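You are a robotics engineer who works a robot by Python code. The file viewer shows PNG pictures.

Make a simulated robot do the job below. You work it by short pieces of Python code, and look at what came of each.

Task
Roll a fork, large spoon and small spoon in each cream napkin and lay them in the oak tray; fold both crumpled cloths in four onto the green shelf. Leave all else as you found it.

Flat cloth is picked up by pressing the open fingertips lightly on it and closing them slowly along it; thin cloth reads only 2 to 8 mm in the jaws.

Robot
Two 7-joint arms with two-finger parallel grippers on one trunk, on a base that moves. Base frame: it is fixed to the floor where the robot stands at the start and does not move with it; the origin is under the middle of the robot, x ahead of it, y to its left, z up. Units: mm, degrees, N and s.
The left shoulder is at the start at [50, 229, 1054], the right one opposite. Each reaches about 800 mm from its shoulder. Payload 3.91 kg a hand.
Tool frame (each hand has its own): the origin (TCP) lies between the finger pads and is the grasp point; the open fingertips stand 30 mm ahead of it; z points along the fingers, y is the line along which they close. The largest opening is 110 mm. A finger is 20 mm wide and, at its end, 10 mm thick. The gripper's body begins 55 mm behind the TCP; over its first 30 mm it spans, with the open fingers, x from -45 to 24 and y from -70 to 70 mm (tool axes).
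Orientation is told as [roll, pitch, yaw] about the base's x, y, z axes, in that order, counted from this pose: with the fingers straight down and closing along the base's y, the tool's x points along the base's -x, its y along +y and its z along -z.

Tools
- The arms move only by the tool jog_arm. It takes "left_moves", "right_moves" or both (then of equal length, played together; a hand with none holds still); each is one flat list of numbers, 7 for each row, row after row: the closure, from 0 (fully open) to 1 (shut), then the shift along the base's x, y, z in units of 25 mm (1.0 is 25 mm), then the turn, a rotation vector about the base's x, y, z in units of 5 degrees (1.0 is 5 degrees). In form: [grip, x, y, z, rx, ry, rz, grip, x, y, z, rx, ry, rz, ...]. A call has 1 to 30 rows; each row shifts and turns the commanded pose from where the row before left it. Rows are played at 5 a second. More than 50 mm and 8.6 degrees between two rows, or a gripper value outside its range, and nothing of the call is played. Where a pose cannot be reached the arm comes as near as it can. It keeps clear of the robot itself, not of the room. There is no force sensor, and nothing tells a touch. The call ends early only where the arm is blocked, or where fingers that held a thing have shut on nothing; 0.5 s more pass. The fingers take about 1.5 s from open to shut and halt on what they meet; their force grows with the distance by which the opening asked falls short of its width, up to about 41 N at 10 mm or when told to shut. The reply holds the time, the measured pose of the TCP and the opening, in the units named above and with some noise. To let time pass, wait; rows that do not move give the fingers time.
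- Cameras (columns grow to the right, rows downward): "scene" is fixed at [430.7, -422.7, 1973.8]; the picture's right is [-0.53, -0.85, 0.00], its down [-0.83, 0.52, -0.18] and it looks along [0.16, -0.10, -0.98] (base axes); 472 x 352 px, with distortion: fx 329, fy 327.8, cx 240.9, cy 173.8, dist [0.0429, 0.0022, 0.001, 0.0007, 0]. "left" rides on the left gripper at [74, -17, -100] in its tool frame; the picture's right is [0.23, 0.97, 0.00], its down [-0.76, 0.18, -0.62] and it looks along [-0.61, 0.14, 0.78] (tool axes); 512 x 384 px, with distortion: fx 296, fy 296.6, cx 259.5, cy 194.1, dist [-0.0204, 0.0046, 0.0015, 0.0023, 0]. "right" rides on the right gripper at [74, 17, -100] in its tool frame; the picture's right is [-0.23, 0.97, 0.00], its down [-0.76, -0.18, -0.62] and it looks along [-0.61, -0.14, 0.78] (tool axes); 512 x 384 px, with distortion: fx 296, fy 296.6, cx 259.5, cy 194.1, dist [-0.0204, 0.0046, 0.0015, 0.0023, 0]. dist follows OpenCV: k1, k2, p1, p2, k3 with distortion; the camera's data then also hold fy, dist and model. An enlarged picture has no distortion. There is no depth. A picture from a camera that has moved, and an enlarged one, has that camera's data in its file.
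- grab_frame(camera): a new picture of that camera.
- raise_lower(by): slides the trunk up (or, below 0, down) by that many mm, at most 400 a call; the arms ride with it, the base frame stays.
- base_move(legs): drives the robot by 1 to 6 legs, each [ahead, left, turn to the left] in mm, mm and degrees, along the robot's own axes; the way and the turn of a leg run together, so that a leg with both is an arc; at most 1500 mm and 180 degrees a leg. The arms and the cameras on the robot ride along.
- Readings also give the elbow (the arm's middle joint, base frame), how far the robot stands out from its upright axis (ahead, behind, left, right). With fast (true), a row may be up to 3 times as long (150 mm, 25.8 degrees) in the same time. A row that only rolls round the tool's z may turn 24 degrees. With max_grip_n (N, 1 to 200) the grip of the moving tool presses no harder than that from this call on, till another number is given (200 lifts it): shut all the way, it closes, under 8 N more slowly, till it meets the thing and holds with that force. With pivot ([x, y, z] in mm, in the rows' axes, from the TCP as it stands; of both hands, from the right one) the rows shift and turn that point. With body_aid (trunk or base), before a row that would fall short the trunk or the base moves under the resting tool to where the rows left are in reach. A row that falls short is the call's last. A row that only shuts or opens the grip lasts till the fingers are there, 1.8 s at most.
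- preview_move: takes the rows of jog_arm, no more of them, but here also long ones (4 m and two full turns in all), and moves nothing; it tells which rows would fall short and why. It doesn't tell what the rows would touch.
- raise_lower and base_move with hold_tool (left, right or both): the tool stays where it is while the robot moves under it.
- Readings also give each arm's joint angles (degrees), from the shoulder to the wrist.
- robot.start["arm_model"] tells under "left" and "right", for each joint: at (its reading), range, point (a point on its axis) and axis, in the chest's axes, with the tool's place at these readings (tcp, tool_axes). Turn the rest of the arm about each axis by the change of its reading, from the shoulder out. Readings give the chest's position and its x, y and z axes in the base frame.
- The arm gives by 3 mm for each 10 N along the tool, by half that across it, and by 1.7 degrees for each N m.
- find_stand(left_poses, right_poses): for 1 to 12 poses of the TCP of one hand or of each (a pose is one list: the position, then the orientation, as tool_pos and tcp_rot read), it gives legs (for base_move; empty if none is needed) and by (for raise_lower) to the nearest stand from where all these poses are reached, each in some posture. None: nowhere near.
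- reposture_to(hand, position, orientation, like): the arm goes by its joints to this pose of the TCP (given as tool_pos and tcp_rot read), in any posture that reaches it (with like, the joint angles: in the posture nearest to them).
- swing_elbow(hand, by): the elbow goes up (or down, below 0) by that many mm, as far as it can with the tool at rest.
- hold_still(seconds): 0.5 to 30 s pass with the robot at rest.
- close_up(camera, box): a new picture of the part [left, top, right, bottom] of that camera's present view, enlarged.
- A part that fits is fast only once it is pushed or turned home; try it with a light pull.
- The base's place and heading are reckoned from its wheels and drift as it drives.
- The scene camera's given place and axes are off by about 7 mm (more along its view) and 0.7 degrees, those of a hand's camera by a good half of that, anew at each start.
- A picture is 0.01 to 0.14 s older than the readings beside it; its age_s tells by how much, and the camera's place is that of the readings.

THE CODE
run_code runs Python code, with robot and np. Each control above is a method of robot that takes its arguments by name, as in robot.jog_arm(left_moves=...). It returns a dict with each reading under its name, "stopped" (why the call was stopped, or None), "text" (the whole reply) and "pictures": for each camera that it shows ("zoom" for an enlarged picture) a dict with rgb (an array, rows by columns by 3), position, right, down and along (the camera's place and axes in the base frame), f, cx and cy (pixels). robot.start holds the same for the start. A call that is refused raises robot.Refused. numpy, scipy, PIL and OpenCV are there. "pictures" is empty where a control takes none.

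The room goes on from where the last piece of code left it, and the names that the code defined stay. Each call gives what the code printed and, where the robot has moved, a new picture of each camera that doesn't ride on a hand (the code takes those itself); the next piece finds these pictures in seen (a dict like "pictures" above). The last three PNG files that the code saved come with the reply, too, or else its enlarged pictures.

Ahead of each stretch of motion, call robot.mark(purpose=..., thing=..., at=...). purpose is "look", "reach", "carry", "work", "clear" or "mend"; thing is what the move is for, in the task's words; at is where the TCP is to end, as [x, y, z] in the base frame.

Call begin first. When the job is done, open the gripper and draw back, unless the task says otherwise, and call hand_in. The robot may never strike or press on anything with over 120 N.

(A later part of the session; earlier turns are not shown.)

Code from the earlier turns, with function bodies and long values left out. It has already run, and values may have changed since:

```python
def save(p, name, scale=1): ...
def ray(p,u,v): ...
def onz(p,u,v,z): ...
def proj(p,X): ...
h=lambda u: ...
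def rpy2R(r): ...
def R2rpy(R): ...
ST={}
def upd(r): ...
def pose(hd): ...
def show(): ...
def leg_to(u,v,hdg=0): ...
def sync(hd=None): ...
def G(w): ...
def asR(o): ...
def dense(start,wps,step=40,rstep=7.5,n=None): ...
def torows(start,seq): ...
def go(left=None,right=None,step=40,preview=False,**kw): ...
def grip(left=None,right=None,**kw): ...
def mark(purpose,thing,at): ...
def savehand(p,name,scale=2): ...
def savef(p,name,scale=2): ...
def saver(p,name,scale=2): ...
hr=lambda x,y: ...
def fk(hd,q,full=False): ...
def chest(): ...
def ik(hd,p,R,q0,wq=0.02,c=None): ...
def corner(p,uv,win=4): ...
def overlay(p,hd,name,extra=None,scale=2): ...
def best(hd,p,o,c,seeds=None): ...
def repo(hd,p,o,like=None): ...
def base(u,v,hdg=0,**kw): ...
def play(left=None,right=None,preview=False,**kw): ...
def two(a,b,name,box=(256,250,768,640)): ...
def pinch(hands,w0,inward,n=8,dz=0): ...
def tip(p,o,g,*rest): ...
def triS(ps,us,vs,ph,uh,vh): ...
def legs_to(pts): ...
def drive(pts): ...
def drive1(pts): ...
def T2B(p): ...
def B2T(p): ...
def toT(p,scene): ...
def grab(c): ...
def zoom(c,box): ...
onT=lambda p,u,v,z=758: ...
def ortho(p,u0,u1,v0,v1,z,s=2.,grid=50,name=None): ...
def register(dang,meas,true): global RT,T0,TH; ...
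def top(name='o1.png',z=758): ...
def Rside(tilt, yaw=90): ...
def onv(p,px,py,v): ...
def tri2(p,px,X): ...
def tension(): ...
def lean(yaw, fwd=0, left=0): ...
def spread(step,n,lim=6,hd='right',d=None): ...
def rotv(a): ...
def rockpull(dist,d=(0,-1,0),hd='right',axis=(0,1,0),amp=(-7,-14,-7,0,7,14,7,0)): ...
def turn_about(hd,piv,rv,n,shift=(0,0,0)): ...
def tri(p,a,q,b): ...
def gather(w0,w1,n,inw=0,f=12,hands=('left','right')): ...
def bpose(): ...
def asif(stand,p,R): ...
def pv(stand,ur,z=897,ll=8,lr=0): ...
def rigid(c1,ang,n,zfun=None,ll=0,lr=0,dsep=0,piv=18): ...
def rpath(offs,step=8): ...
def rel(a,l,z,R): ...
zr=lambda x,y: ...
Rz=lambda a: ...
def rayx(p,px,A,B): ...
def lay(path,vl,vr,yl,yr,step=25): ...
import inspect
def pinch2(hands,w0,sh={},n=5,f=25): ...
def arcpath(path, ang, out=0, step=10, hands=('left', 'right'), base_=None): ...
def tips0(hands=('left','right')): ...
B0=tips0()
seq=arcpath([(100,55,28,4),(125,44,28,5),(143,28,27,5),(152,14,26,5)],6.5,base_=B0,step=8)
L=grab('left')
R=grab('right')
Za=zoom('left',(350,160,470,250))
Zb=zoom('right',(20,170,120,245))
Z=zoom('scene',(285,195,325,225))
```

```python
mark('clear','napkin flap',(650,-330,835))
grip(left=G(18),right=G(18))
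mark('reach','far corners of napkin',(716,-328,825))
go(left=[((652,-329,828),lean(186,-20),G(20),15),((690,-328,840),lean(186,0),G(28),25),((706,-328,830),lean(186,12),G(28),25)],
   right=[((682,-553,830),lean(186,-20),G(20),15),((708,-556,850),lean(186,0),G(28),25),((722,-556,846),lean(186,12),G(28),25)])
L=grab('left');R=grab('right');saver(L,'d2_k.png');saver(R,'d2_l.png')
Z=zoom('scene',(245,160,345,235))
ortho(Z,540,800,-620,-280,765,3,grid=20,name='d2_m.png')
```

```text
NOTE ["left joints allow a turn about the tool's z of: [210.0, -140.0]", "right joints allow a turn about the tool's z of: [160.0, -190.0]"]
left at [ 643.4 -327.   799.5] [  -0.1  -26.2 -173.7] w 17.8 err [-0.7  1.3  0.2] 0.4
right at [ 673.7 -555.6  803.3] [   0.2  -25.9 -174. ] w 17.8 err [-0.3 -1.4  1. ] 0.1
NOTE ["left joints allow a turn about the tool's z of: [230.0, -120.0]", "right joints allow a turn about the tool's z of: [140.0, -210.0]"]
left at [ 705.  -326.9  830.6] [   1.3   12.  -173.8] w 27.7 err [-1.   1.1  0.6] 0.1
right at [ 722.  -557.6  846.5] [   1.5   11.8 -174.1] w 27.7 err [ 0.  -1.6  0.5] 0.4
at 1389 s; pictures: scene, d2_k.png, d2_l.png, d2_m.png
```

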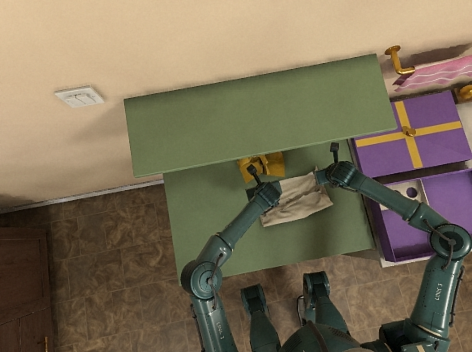

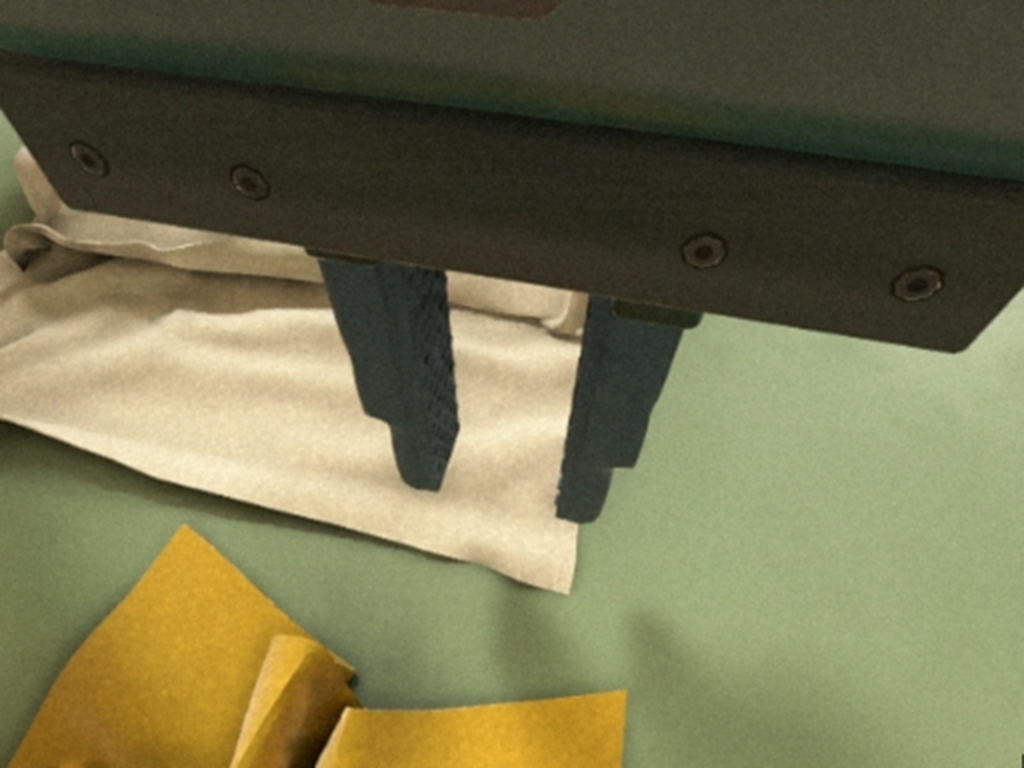

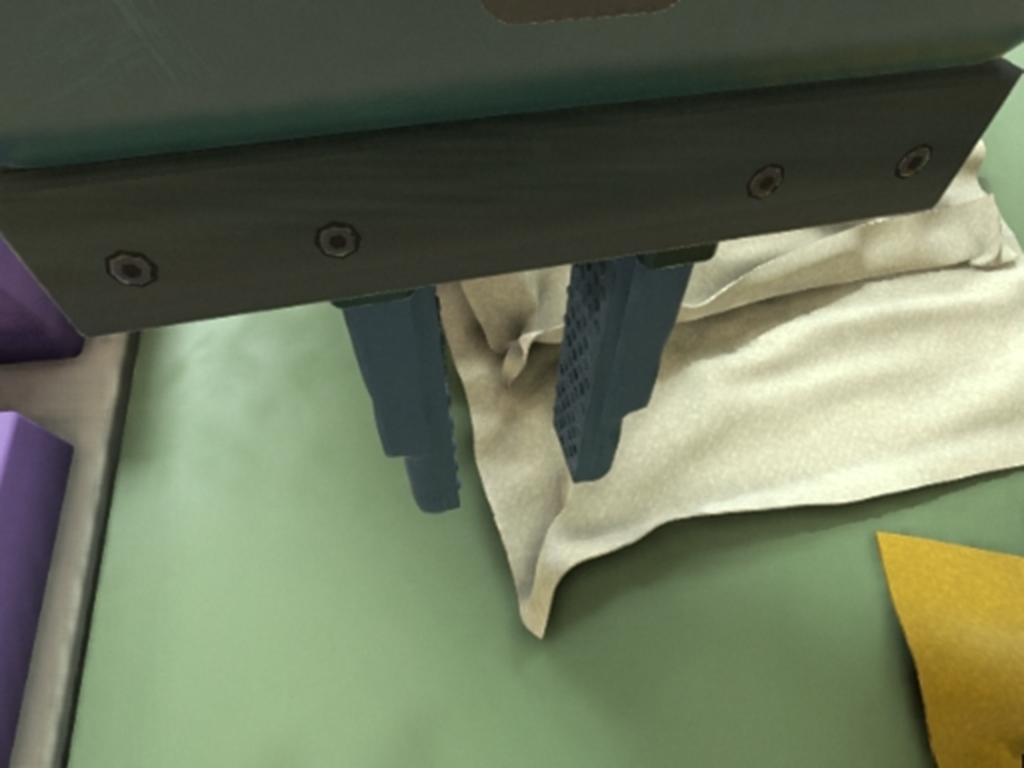

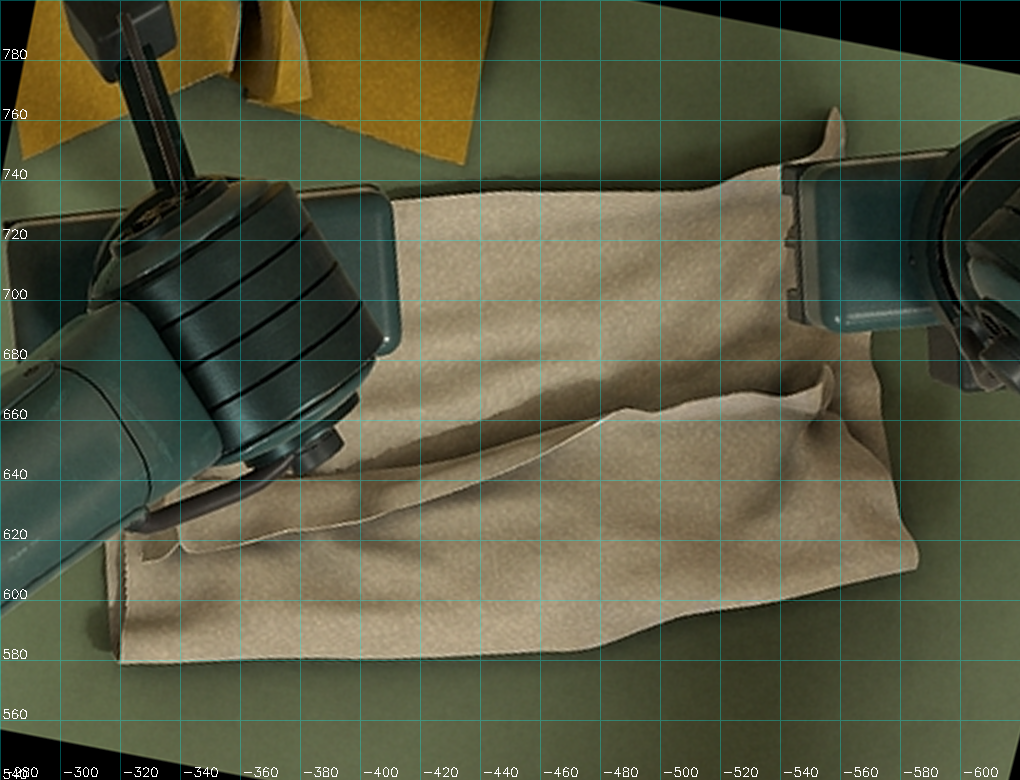

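```python
print(onT(L,*hr(568,593),760), onT(L,*hr(460,560),761))
for z in (765,775,785): print(z,onT(R,*hr(540,638),z),onT(R,*hr(548,560),z))
ortho(R,660,790,-610,-480,770,5,grid=10,name='d2_n.png')
ortho(L,660,790,-400,-270,760,5,grid=10,name='d2_o.png')
```

```text
[ 731.1 -302.4  760. ] [ 732.3 -335.9  761. ]
765 [ 766.8 -550.8  765. ] [ 744.3 -544.8  765. ]
775 [ 767.2 -551.7  775. ] [ 745.9 -546.   775. ]
785 [ 767.6 -552.5  785. ] [ 747.4 -547.1  785. ]
at 1389 s; pictures: d2_n.png, d2_o.png
```

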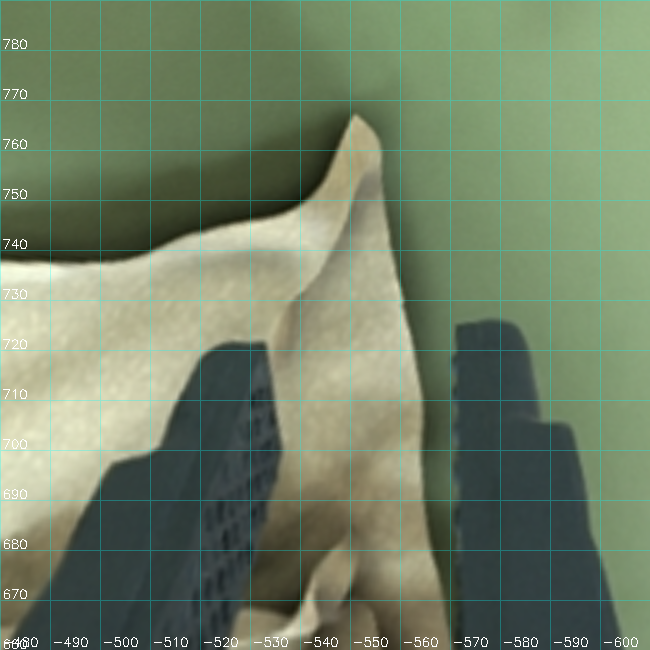

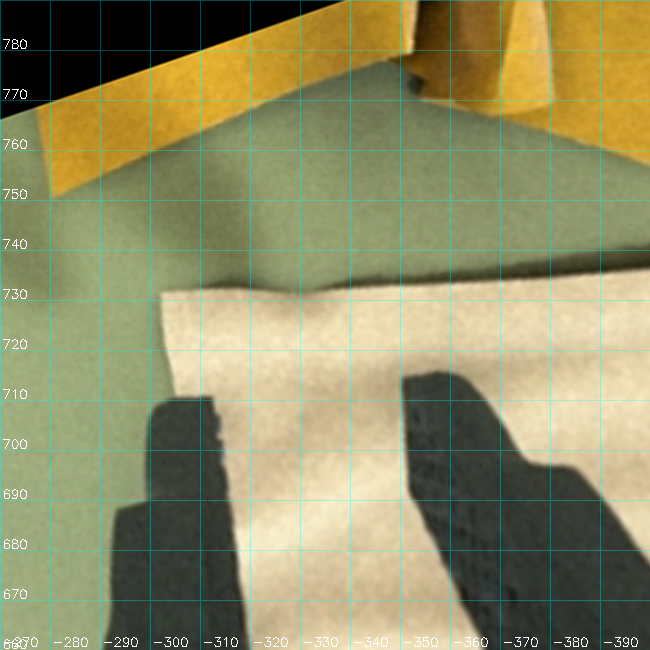

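```python
def tcpof(tp,R_): return np.array(tp,float)-R_[:,2]*30
Rl=lean(184,12);Rr=lean(186,12)
go(left=[(tcpof((724,-322,778),Rl),Rl,G(28),20),(tcpof((724,-322,760.2),Rl),Rl,G(28),10)],
   right=[(tcpof((745,-548,790),Rr),Rr,G(28),20),(tcpof((747,-547,763.6),Rr),Rr,G(28),10)])
mark('work','roll napkin round the cutlery',(560,-338,805))
pinch2(['left','right'],28,{'left':(0.3,-4,0),'right':(0,1,0)},n=5)
L=grab('left');R=grab('right');two(L,R,'d2_p.png')
```

```text
NOTE ["left joints allow a turn about the tool's z of: [230.0, -120.0]", "right joints allow a turn about the tool's z of: [140.0, -210.0]"]
left at [ 717.4 -321.4  791.3] [   0.7   12.3 -175.7] w 27.7 err [-0.4  0.6  1.8] 0.4
right at [ 740.6 -548.5  794.8] [   1.3   11.8 -174.1] w 27.7 err [-0.1 -1.5  1.9] 0.3
NOTE ["left joints allow a turn about the tool's z of: [230.0, -120.0]", "right joints allow a turn about the tool's z of: [140.0, -210.0]"]
left at [ 717.3 -325.2  791.6] [   0.8   12.  -175.8] w 1.7 err [-0.8  0.8  2.1] 0.1
right at [ 739.7 -546.7  794.9] [   1.1   12.1 -174. ] w 1.7 err [-1.  -0.7  2. ] 0.3
at 1398 s; pictures: scene, d2_p.png
```

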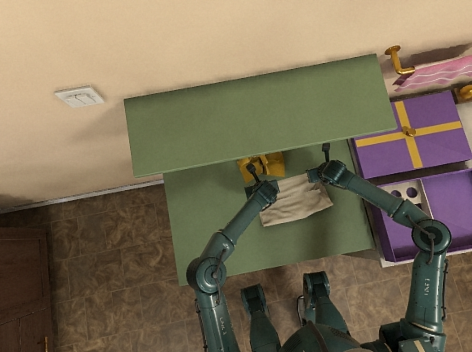

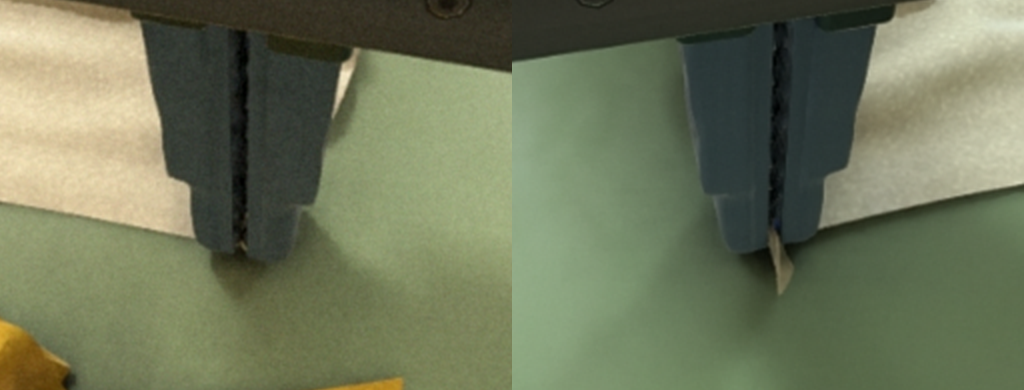

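```python
B1=tips0()
seq=arcpath([(0,0,0,0),(-5,12,0,0),(-20,36,-3,1),(-50,62,-7,2),(-85,74,-11,3),(-120,66,-15,4),(-145,50,-17,4)],6.0,base_=B1,step=10)
play(**seq)
Z=zoom('scene',(255,170,345,240))
ortho(Z,520,740,-620,-290,770,3,grid=20,name='d2_q.png')
L=grab('left');R=grab('right');saver(L,'d2_r.png');saver(R,'d2_s.png')
```

```text
NOTE ["left joints allow a turn about the tool's z of: [290.0, -100.0]", "right joints allow a turn about the tool's z of: [100.0, -260.0]"]
left at [ 564.2 -338.3  838. ] [   0.7   29.  -176.1] w 1.7 err [-0.9 -0.3  1.6] 0.5
right at [ 587.2 -565.   840.7] [   1.    28.9 -173.6] w 1.7 err [-1.6  1.   0.9] 0.5
at 1402 s; pictures: scene, d2_q.png, d2_r.png, d2_s.png
```

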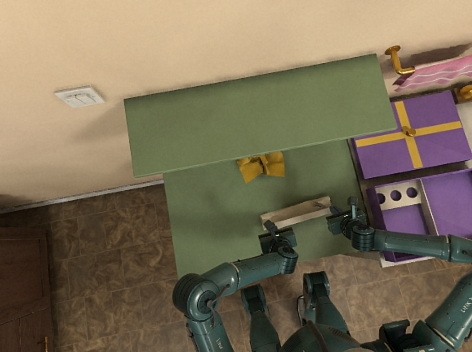

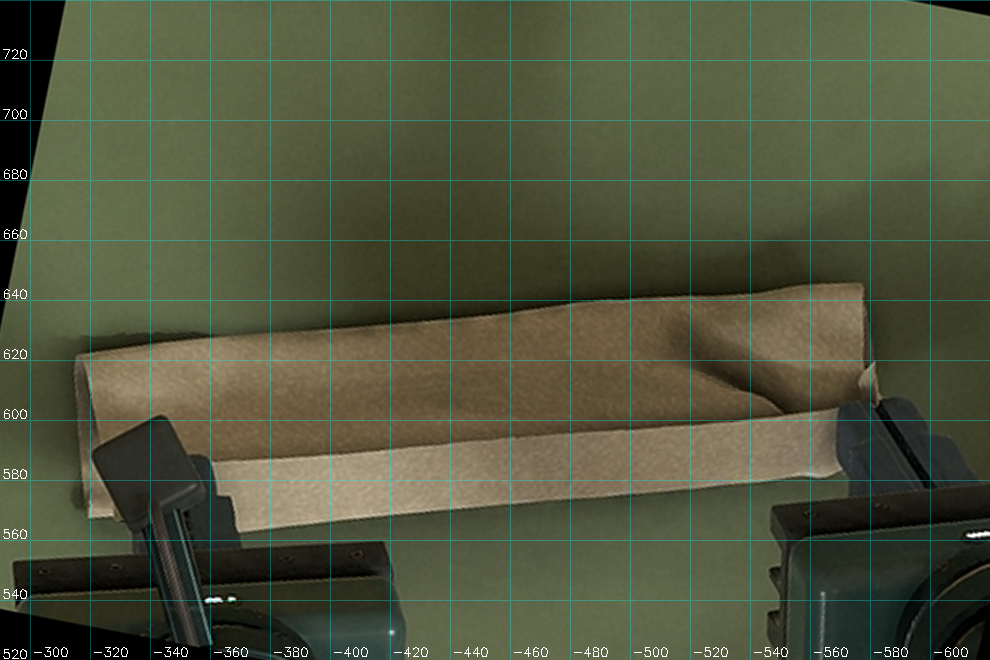

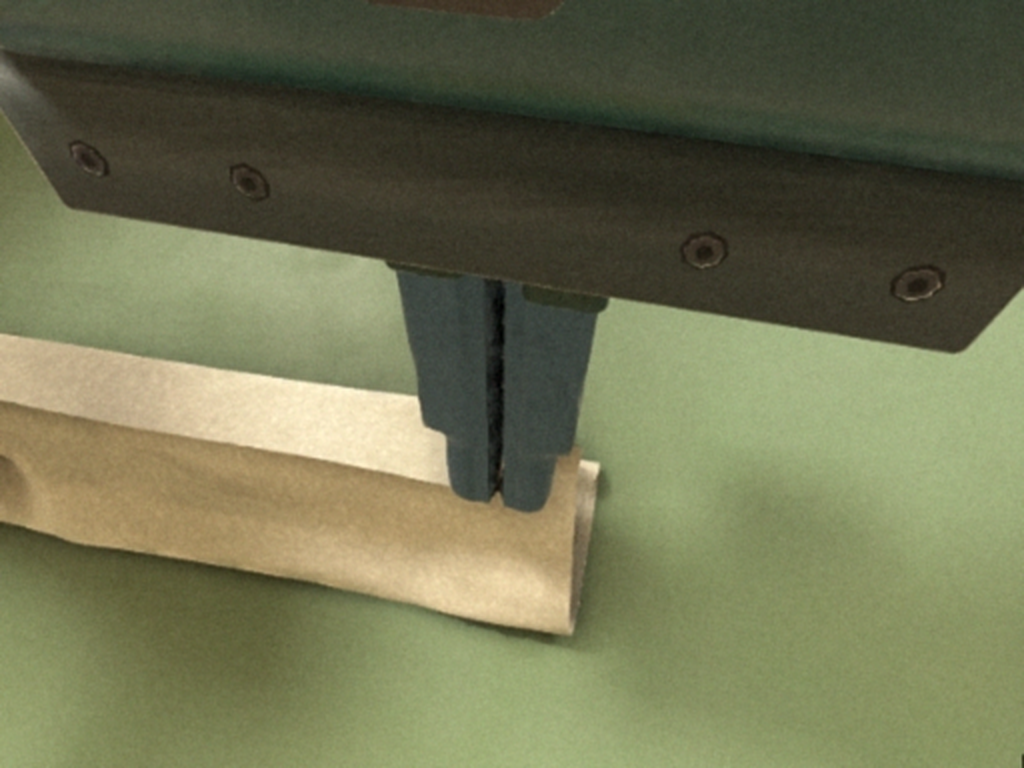

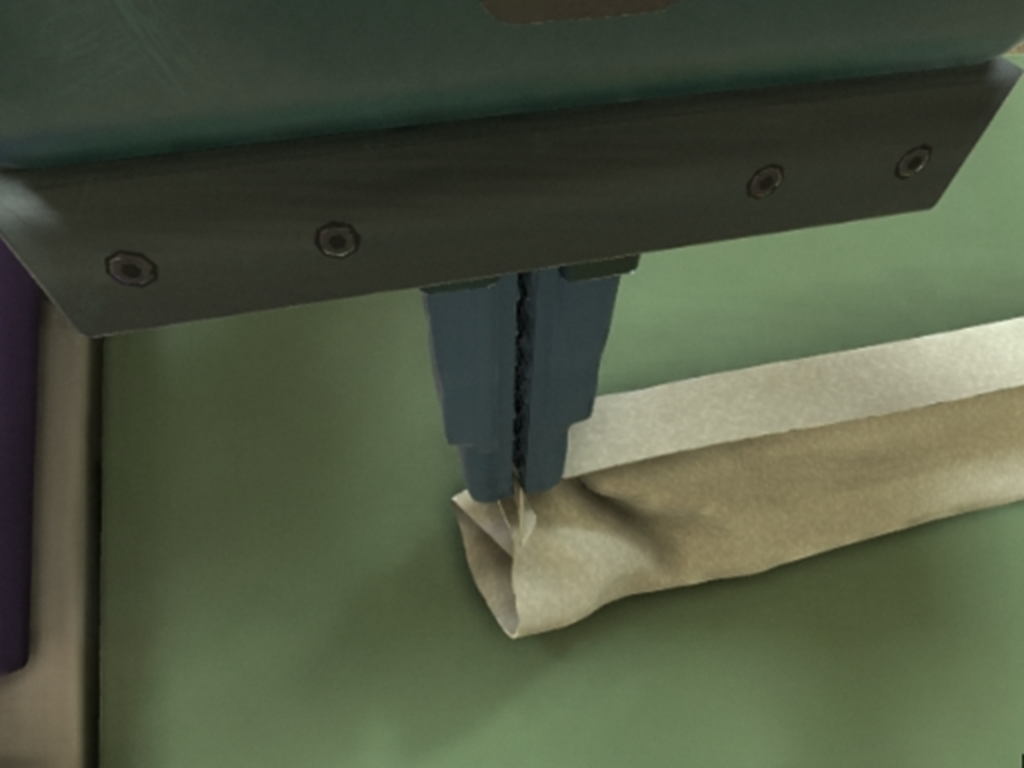

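```python
seq=arcpath([(-145,50,-17,4),(-168,34,-20,4),(-184,18,-22,4),(-192,8,-23,4)],6.0,base_=B1,step=8)
play(**seq)
Z=zoom('scene',(255,170,345,240))
ortho(Z,500,720,-620,-290,770,3,grid=20,name='d2_t.png')
L=grab('left');R=grab('right');saver(L,'d2_u.png');saver(R,'d2_v.png')
```

```text
NOTE ["left joints allow a turn about the tool's z of: [100.0, -90.0]", "right joints allow a turn about the tool's z of: [90.0, -280.0]"]
left at [ 515.2 -343.3  794.2] [   0.5   35.1 -176.1] w 1.7 err [-0.6 -0.1  1.4] 0.5
right at [ 538.1 -570.   797.9] [   1.    34.7 -173.8] w 1.7 err [-1.2  1.2  1.7] 0.4
at 1404 s; pictures: scene, d2_t.png, d2_u.png, d2_v.png
```

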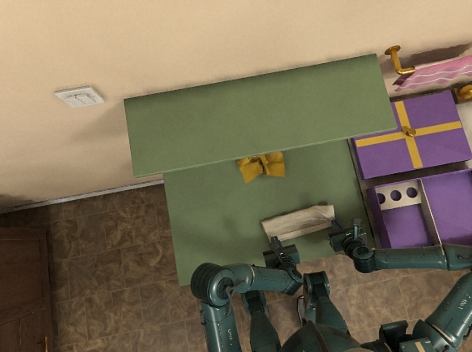

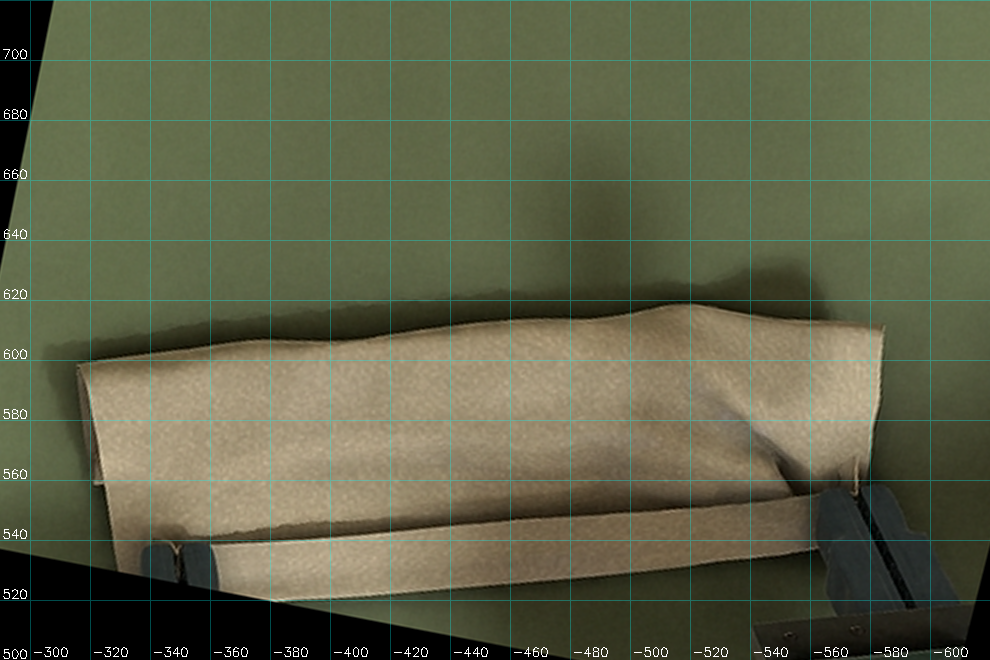

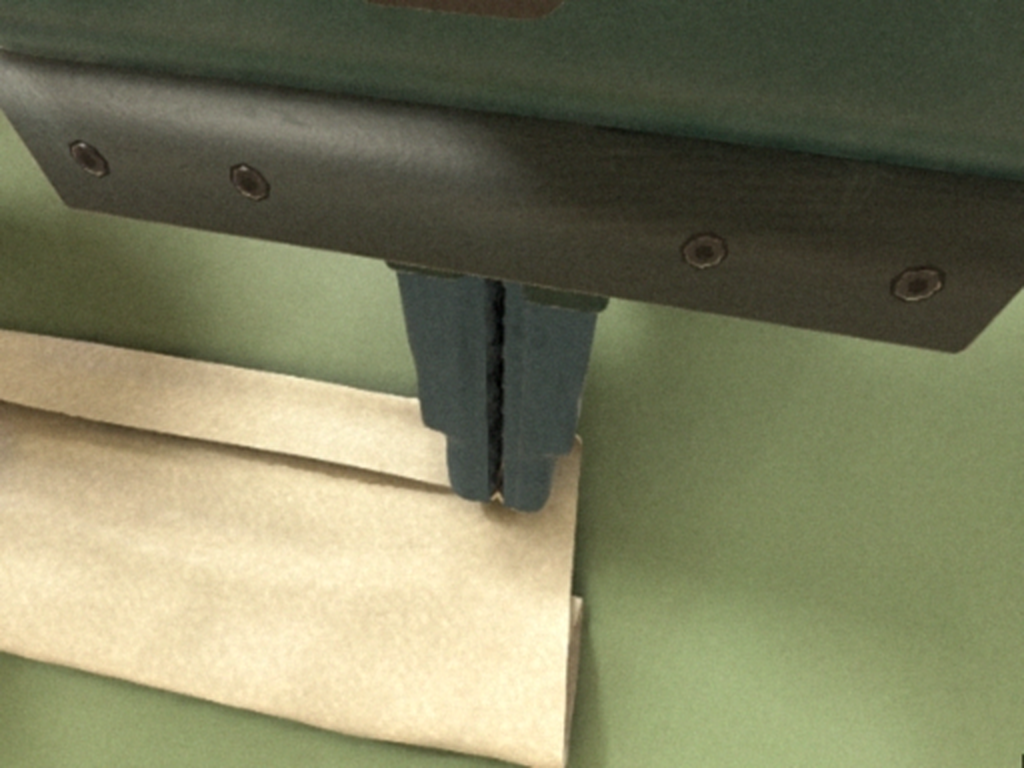

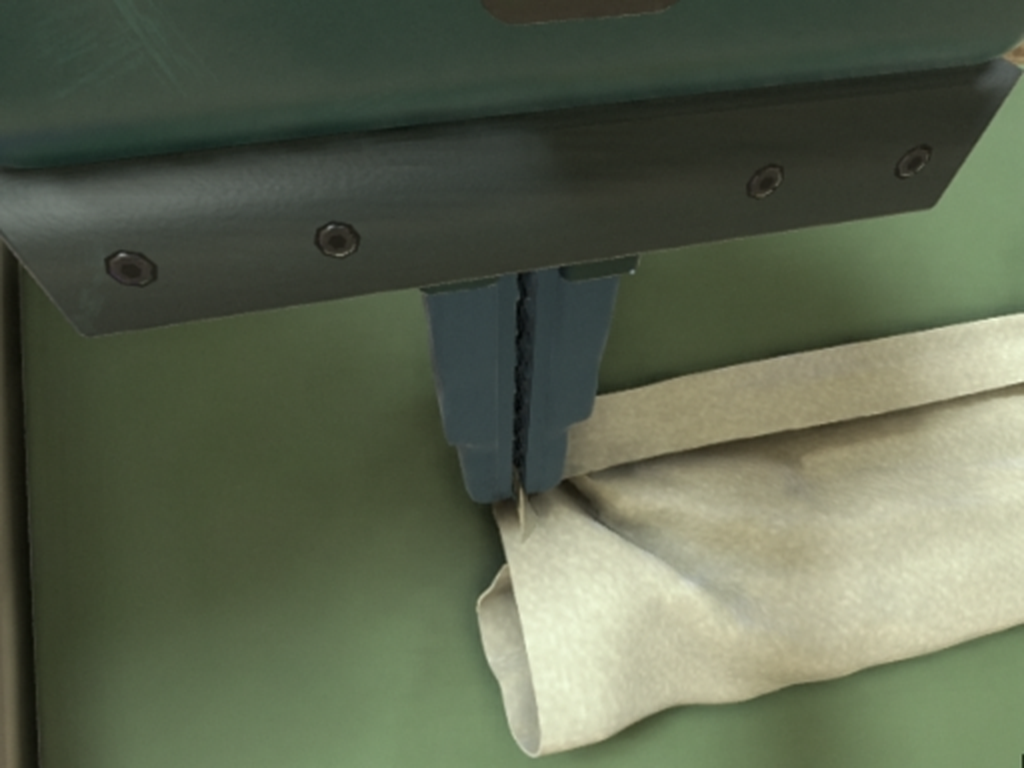

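```python
mark('clear','napkin hem',(520,-335,835))
grip(left=G(18),right=G(18))
go(left=[((503,-343,822),lean(184,30),G(20),15),((530,-315,850),lean(200,12),G(40),25)],
   right=[((527,-571,826),lean(186,30),G(20),15),((555,-600,855),lean(170,12),G(40),25)])
show()
for hd in ('left','right'):
    print([ (j['range']) for j in robot.start['arm_model'][hd]['joints']] if 'joints' in robot.start['arm_model'][hd] else robot.start['arm_model'][hd].keys())
L=grab('left');R=grab('right');saver(R,'d2_w.png')
Z=zoom('scene',(255,180,345,250))
ortho(Z,490,680,-620,-290,770,3,grid=20,name='d2_x.png')
```

```text
NOTE ["left joints allow a turn about the tool's z of: [100.0, -90.0]", "right joints allow a turn about the tool's z of: [90.0, -280.0]"]
left at [ 514.7 -341.9  793.6] [  -0.4   34.9 -176.3] w 17.8 err [-1.1  1.4  0.8] 0.3
right at [ 538.7 -572.1  797. ] [   1.    34.7 -174.3] w 17.8 err [-0.6 -0.9  0.8] 0.4
NOTE ["left joints allow a turn about the tool's z of: [280.0, -60.0]", "right joints allow a turn about the tool's z of: [90.0, -250.0]"]
left at [ 528.9 -314.7  850.7] [   3.9   11.1 -159.8] w 39.6 err [-1.1  0.3  0.7] 0.3
right at [ 555.3 -601.2  856. ] [ -2.   11.5 169.8] w 39.9 err [ 0.3 -1.2  1. ] 0.3
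left [ 528.9 -314.7  850.7] [   3.9   11.1 -159.8] w 39.6 q [119.0, 19.5, -123.4, 116.5, -86.5, 58.5, 109.9] elb [ 439.1  -58.8 1185.9]
right [ 555.3 -601.2  856. ] [ -2.   11.5 169.8] w 39.9 q [111.5, 56.0, -117.0, 121.6, -95.5, 71.3, 76.5] elb [ 368.6 -853.2 1111.1]
base [ 130.8 -385.1] 1.3 chest z 1050.9 t 1406.8 stopped None out [490.0, 300.0, 380.0, 540.0]
dict_keys(['at', 'range', 'point', 'axis', 'slides', 'tcp', 'tool_axes'])
dict_keys(['at', 'range', 'point', 'axis', 'slides', 'tcp', 'tool_axes'])
at 1407 s; pictures: scene, d2_w.png, d2_x.png
```

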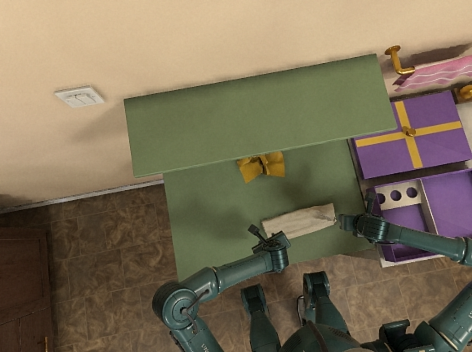

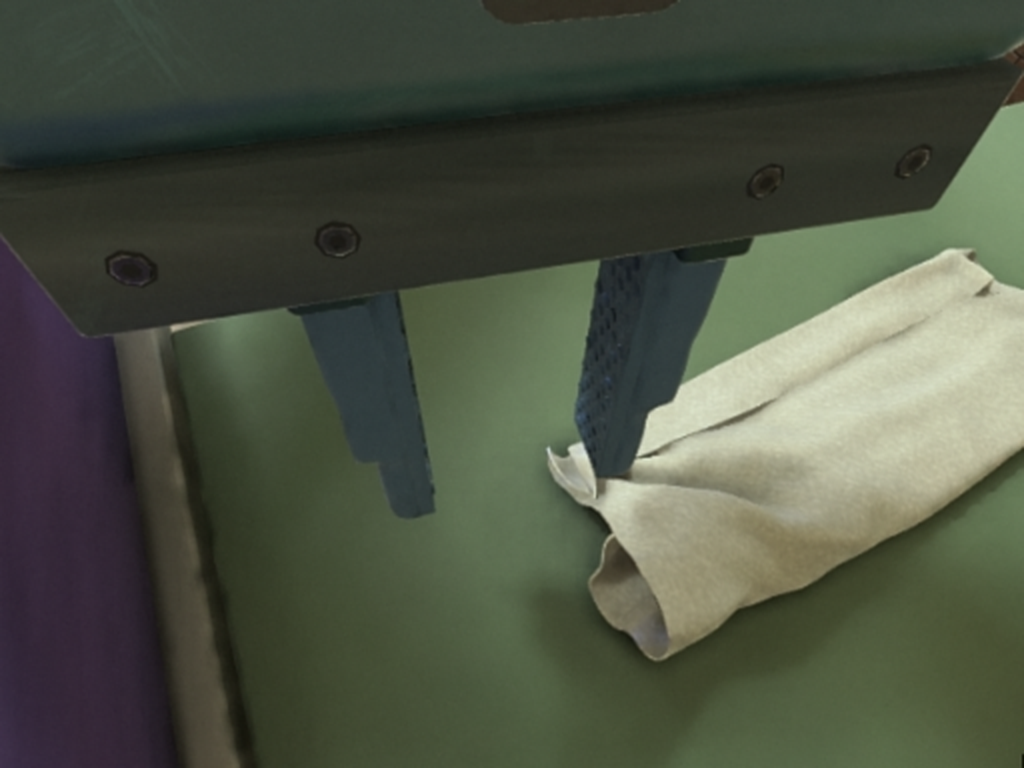

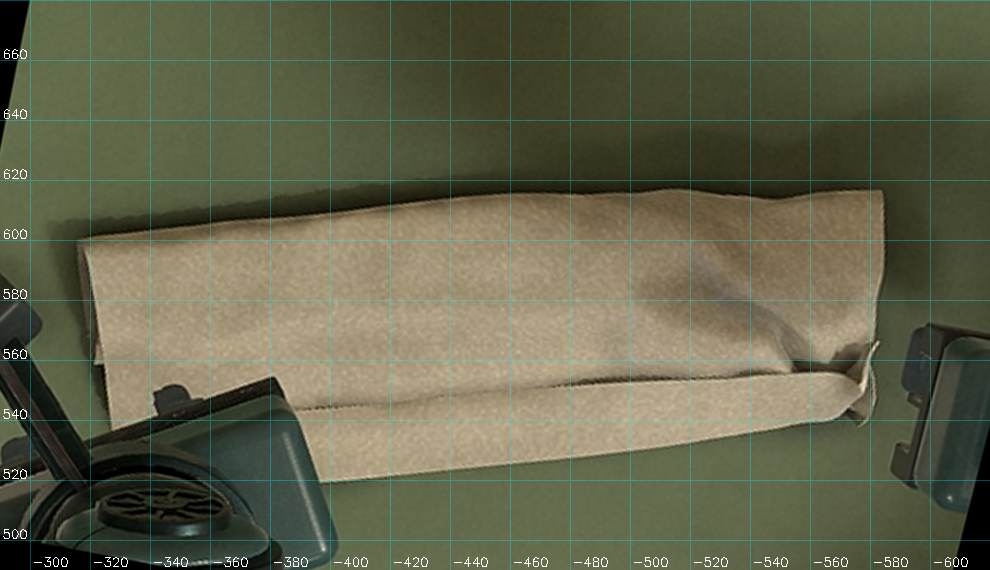

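```python
am=robot.start['arm_model']
for hd in ('left','right'):
    print(hd,am[hd]['range'],am[hd]['at'],am[hd]['slides'])
print(ST.keys())
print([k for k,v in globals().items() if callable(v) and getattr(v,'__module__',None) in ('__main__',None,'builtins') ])
import dis
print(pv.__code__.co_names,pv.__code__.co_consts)
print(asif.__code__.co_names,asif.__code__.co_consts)
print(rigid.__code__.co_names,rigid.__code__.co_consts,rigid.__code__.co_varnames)
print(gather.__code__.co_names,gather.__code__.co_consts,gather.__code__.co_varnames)
```

```text
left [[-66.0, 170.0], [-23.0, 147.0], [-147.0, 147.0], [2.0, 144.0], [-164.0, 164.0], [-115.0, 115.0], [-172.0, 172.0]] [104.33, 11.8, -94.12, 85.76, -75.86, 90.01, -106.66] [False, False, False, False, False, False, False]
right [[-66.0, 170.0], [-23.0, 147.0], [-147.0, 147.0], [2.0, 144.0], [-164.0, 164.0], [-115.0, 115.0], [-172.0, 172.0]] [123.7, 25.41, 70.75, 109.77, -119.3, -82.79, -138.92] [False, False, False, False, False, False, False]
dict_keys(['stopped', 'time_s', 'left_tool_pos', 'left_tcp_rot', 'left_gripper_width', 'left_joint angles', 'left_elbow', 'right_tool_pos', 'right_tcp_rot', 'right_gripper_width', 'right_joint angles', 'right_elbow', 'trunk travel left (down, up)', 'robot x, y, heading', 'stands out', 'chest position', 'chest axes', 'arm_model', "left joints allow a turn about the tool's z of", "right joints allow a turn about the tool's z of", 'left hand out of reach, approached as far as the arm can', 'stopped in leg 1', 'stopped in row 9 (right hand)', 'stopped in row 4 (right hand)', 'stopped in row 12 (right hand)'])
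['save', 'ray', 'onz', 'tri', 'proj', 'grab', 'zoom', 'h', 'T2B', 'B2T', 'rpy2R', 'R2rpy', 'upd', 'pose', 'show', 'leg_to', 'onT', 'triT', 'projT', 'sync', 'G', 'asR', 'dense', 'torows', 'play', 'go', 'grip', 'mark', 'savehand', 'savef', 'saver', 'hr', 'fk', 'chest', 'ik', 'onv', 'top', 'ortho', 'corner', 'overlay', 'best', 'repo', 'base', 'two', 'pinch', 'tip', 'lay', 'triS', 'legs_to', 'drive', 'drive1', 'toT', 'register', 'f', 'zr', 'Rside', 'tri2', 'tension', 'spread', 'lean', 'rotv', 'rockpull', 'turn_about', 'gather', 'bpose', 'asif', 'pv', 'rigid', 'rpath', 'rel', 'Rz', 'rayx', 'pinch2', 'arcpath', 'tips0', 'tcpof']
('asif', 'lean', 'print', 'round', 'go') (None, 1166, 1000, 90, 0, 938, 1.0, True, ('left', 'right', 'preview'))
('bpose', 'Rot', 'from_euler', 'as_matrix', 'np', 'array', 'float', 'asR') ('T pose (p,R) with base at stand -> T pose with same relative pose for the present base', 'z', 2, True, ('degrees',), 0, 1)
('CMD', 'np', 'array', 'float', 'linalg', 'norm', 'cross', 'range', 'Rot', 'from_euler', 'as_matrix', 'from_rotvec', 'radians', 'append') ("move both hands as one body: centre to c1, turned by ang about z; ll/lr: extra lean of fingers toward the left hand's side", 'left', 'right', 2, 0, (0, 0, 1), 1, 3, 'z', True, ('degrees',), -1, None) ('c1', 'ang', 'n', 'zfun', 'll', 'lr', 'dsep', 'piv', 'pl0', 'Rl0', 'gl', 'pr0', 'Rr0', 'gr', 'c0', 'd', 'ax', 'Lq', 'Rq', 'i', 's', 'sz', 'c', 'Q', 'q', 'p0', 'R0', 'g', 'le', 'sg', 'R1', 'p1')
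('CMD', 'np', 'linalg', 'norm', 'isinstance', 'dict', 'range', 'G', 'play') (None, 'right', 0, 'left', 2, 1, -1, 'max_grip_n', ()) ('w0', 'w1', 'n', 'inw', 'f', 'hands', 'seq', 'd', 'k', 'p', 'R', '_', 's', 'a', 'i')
at 1407 s; pictures: none, as the robot has not moved
```

```python
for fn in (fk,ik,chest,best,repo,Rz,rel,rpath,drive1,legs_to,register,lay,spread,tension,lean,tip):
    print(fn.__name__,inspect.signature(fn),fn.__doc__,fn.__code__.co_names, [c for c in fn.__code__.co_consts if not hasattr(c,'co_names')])
print(ST['trunk travel left (down, up)'],ST['stands out'],ST['robot x, y, heading'])
```

```text
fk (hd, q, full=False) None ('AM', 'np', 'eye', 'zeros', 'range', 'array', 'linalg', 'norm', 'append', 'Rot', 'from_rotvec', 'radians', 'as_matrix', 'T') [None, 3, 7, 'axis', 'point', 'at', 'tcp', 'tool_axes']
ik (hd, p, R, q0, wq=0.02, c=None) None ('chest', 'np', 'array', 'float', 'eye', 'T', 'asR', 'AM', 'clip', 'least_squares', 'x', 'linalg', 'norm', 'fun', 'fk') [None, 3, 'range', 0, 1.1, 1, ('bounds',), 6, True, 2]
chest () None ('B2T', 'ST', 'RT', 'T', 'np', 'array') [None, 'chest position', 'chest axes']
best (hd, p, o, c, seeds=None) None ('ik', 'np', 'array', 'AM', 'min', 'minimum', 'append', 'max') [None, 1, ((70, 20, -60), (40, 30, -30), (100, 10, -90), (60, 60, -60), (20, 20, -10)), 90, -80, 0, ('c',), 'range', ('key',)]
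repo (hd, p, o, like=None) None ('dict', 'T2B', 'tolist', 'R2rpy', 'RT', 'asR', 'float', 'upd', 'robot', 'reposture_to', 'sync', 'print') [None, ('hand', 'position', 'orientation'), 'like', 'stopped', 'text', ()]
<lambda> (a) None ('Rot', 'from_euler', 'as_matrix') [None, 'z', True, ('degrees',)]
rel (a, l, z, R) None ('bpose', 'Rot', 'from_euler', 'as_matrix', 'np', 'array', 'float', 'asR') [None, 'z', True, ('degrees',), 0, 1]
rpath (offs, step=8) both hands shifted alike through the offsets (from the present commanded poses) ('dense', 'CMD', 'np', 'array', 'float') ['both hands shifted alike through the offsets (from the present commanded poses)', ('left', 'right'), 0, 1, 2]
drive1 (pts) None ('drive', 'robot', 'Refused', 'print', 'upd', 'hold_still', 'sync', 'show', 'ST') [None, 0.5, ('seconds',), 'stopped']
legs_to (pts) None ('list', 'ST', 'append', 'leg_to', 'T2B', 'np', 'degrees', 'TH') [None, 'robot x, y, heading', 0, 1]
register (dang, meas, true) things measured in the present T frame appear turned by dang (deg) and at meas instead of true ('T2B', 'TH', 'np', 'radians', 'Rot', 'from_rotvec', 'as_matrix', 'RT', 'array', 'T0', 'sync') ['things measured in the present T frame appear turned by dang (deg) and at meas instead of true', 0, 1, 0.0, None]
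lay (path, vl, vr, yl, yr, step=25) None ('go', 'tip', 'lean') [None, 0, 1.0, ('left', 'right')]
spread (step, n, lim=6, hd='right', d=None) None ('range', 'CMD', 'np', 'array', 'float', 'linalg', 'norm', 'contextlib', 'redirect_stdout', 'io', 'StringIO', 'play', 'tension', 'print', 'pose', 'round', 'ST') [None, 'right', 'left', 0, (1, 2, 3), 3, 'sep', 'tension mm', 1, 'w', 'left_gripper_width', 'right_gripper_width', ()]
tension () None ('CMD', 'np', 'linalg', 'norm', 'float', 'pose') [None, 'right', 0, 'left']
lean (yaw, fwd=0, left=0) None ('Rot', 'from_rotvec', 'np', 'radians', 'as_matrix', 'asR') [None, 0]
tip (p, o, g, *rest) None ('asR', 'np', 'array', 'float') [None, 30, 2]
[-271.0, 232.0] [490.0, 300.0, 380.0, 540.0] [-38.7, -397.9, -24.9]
at 1407 s; pictures: none, as the robot has not moved
```

```python
qR=np.array(ST['right_joint angles']);qL=np.array(ST['left_joint angles'])
stand=(225,460,70)
def t_ik(hd,p,R_,q0,st=None):
    if st is not None: p,R_=asif(st,p,R_)
    r=ik(hd,p,R_,q0)
    return r
qn=np.array([123.7,25.4,70.75,109.8,-119.3,-82.8,-40.])
for nm,q0 in (('flip',qR),('non',qn),('non2',np.array([111,56,-117,121,85,-71,-20.]))):
  for yaw in (93,273):
    r=t_ik('right',(595,-580,793),lean(yaw),q0); print(nm,yaw,'grip',[np.round(x,1) for x in r])
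    r2=t_ik('right',(218,923,900),lean(yaw),r[0],stand); print('    tray',[np.round(x,1) for x in r2])
for yaw in (93,273):
    r=t_ik('left',(580,-318,791),lean(yaw),qL); print('L',yaw,'grip',[np.round(x,1) for x in r])
    r2=t_ik('left',(218,1179,900),lean(yaw,0,10),r[0],stand); print('    tray',[np.round(x,1) for x in r2])
```

```text
flip 93 grip [array([ 101.4,   43.1, -117.7,  101.5,  -85.4,   69. ,  143.7]), np.float64(0.0), array([ 424.5, -803.9, 1089. ])]
    tray [array([ 145.1,  -22. , -146. ,   92. ,   18.3,   36.9,  171. ]), np.float64(124.3), array([ 357.7, -480. , 1273.6])]
flip 273 grip [array([  99.2,   43.8, -114.7,  101.4,  -86.9,   70.8,  -36.1]), np.float64(0.0), array([ 423.4, -806.8, 1080.5])]
    tray [array([ 106.2,  -17.5, -105. ,   59.5,  -66.4,   81.4,   50.1]), np.float64(0.0), array([ 461.9, -492.5, 1126.8])]
non 93 grip [array([118.7, -22. , 146. , 115.9, -81.3, -48.1, 171. ]), np.float64(121.7), array([ 446.2, -498.8, 1176.2])]
    tray [array([112.8, -22. , 146. , 143. , -58.7, -91.1, 171. ]), np.float64(503.0), array([ 457.6, -498.6, 1148.5])]
non 273 grip [array([ 116.6,  -22. ,  146. ,   91.2, -119.6,  -55.7,   42.4]), np.float64(63.1), array([ 450.6, -498.7, 1166.4])]
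    tray [array([  93.9,  -22. ,  146. ,    3. , -125.1, -100.1,  171. ]), np.float64(216.0), array([ 474.4, -498.2, 1054.1])]
non2 93 grip [array([ 100.2,   43.5, -116.1,  101.5,   93.8,  -70. ,  -36.1]), np.float64(0.0), array([ 423.9, -805.6, 1084.2])]
    tray [array([ 106.9,  -17.7, -106.1,   59.5,  115. ,  -80.7,   49.8]), np.float64(0.0), array([ 460.7, -491.5, 1129.8])]
non2 273 grip [array([ 104.1,   42. , -121.4,  101.5,   96.5,  -66.7,  143.5]), np.float64(0.0), array([ 426. , -799.7, 1099.5])]
    tray [array([ 114. ,  -22. , -141.9,   44.1,  163. ,  -73.5,  171. ]), np.float64(167.7), array([ 446.6, -477. , 1151.5])]
L 93 grip [array([ 101.4,   18.3, -117.4,   94.5,  -80.2,   65.8,  -16.7]), np.float64(0.0), array([ 468.9,  -65.7, 1101.1])]
    tray [array([  99.3,   17.1, -110.1,   34.8,  -76.7,   79.6, -140.5]), np.float64(0.1), array([ 472.1,  -72.6, 1092.9])]
L 273 grip [array([ 109.1,   13.5, -128.1,   94.5,  -70.7,   56.9,  160.7]), np.float64(0.0), array([ 465.9,  -89.2, 1139.3])]
    tray [array([ 101.8,   16. , -119.3,   34.8,  -68. ,   77. ,   38.6]), np.float64(0.1), array([ 471.7,  -77.2, 1103.1])]
at 1407 s; pictures: none, as the robot has not moved
```

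```python
print([np.round(onT(R,*hr(x,y),z),1) for x,y,z in ((660,657,768),(590,582,768),(625,632,761),(640,578,790))])
Zr=zoom('right',(160,40,250,120)); saver(Zr,'d2_y.png',2)
mark('reach','ends of the rolled napkin',(583,-312,791))
go(left=[((565,-300,850),lean(245,4),G(64),30),((583,-308,828),lean(274),G(66),25)],
   right=[((585,-592,862),lean(230,4),G(64),30),((600,-578,838),lean(274),G(66),25)])
L=grab('left');R=grab('right');saver(L,'d2_z.png');saver(R,'d3_a.png')
```

```text
[array([ 620.7, -567.8,  768. ]), array([ 591.7, -578.4,  768. ]), array([ 610. , -572.8,  761. ]), array([ 597.7, -569.8,  790. ])]
NOTE ["left joints allow a turn about the tool's z of: [330.0, -20.0]", "right joints allow a turn about the tool's z of: [220.0, -130.0]"]
left at [ 582.1 -307.2  828.7] [ -0.5  -0.1 -85.8] w 65.7 err [-0.9  0.8  0.7] 0.5
right at [ 599.6 -578.2  838.2] [  0.1  -0.3 -85.8] w 64.0 err [-0.4 -0.2  0.2] 0.4
at 1410 s; pictures: scene, d2_y.png, d2_z.png, d3_a.png
```

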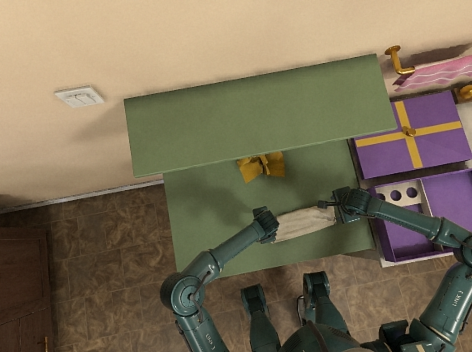

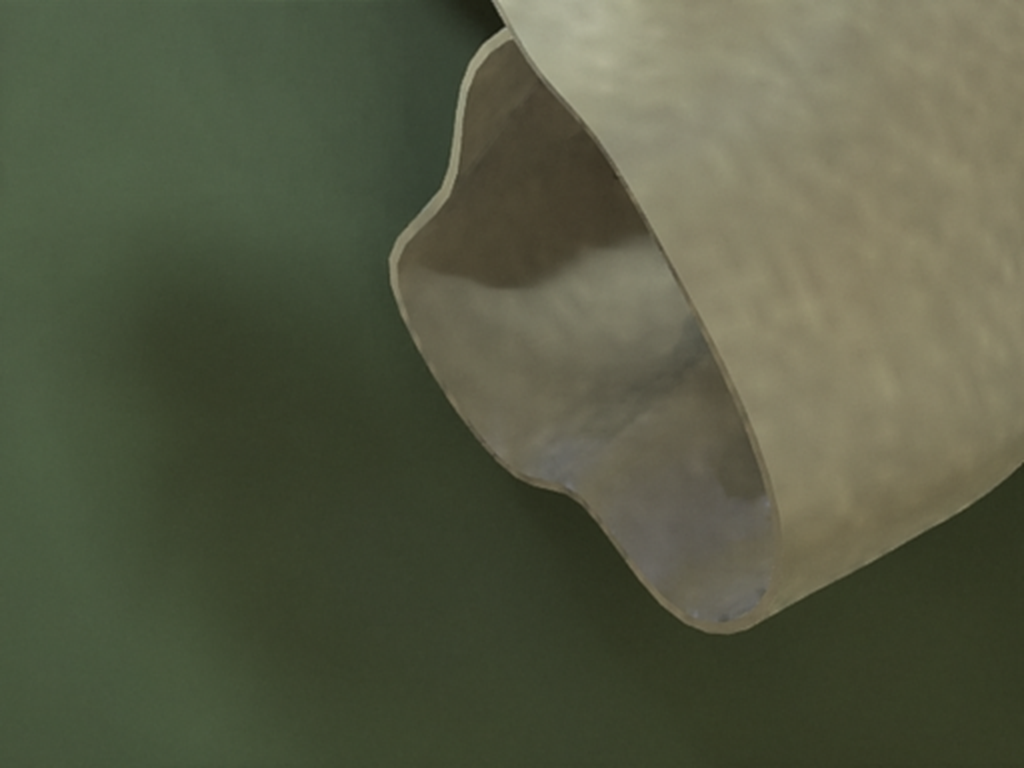

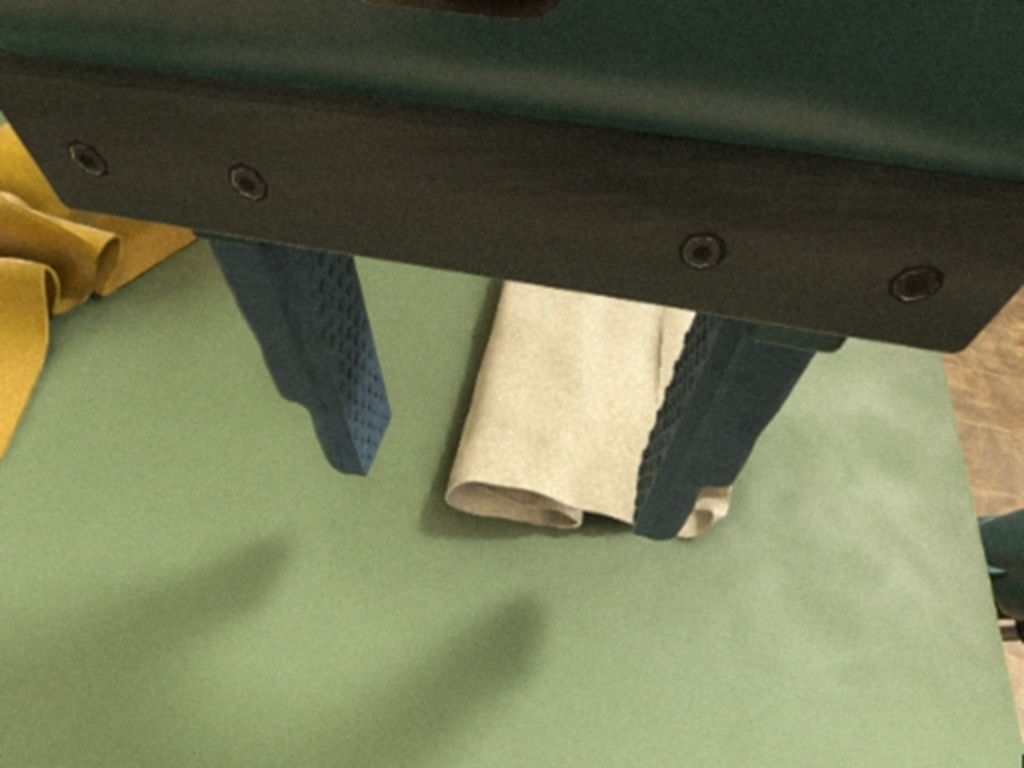

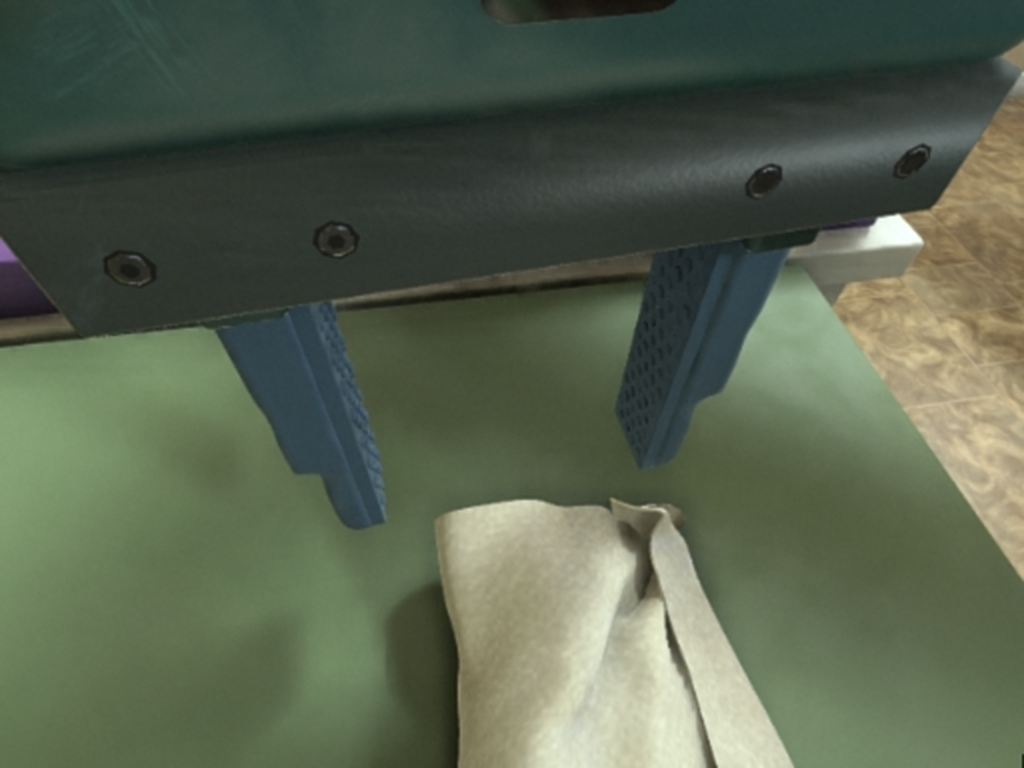

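```python
Zl=zoom('left',(200,100,310,165)); saver(Zl,'d3_b.png',2)
print('L',[np.round(onT(L,*hr(x,y),z),1) for x,y,z in ((447,497,768),(490,517,760),(545,526,760),(582,518,764),(520,487,775))])
ortho(L,520,640,-390,-280,764,5,grid=10,name='d3_c.png')
ortho(R,520,650,-620,-500,775,5,grid=10,name='d3_d.png')
print(tri(Zr,(768/2*0+ (1024-775)/2,(768-540)/2),R,hr(436,520)))
```

```text
L [array([ 600.7, -307.9,  768. ]), array([ 587.7, -309.2,  760. ]), array([ 570.8, -311.4,  760. ]), array([ 560.6, -315.4,  764. ]), array([ 580., -314.,  775.])]
(array([ 617., -573.,  796.]), np.float64(2.9))
at 1410 s; pictures: d3_b.png, d3_c.png, d3_d.png
```

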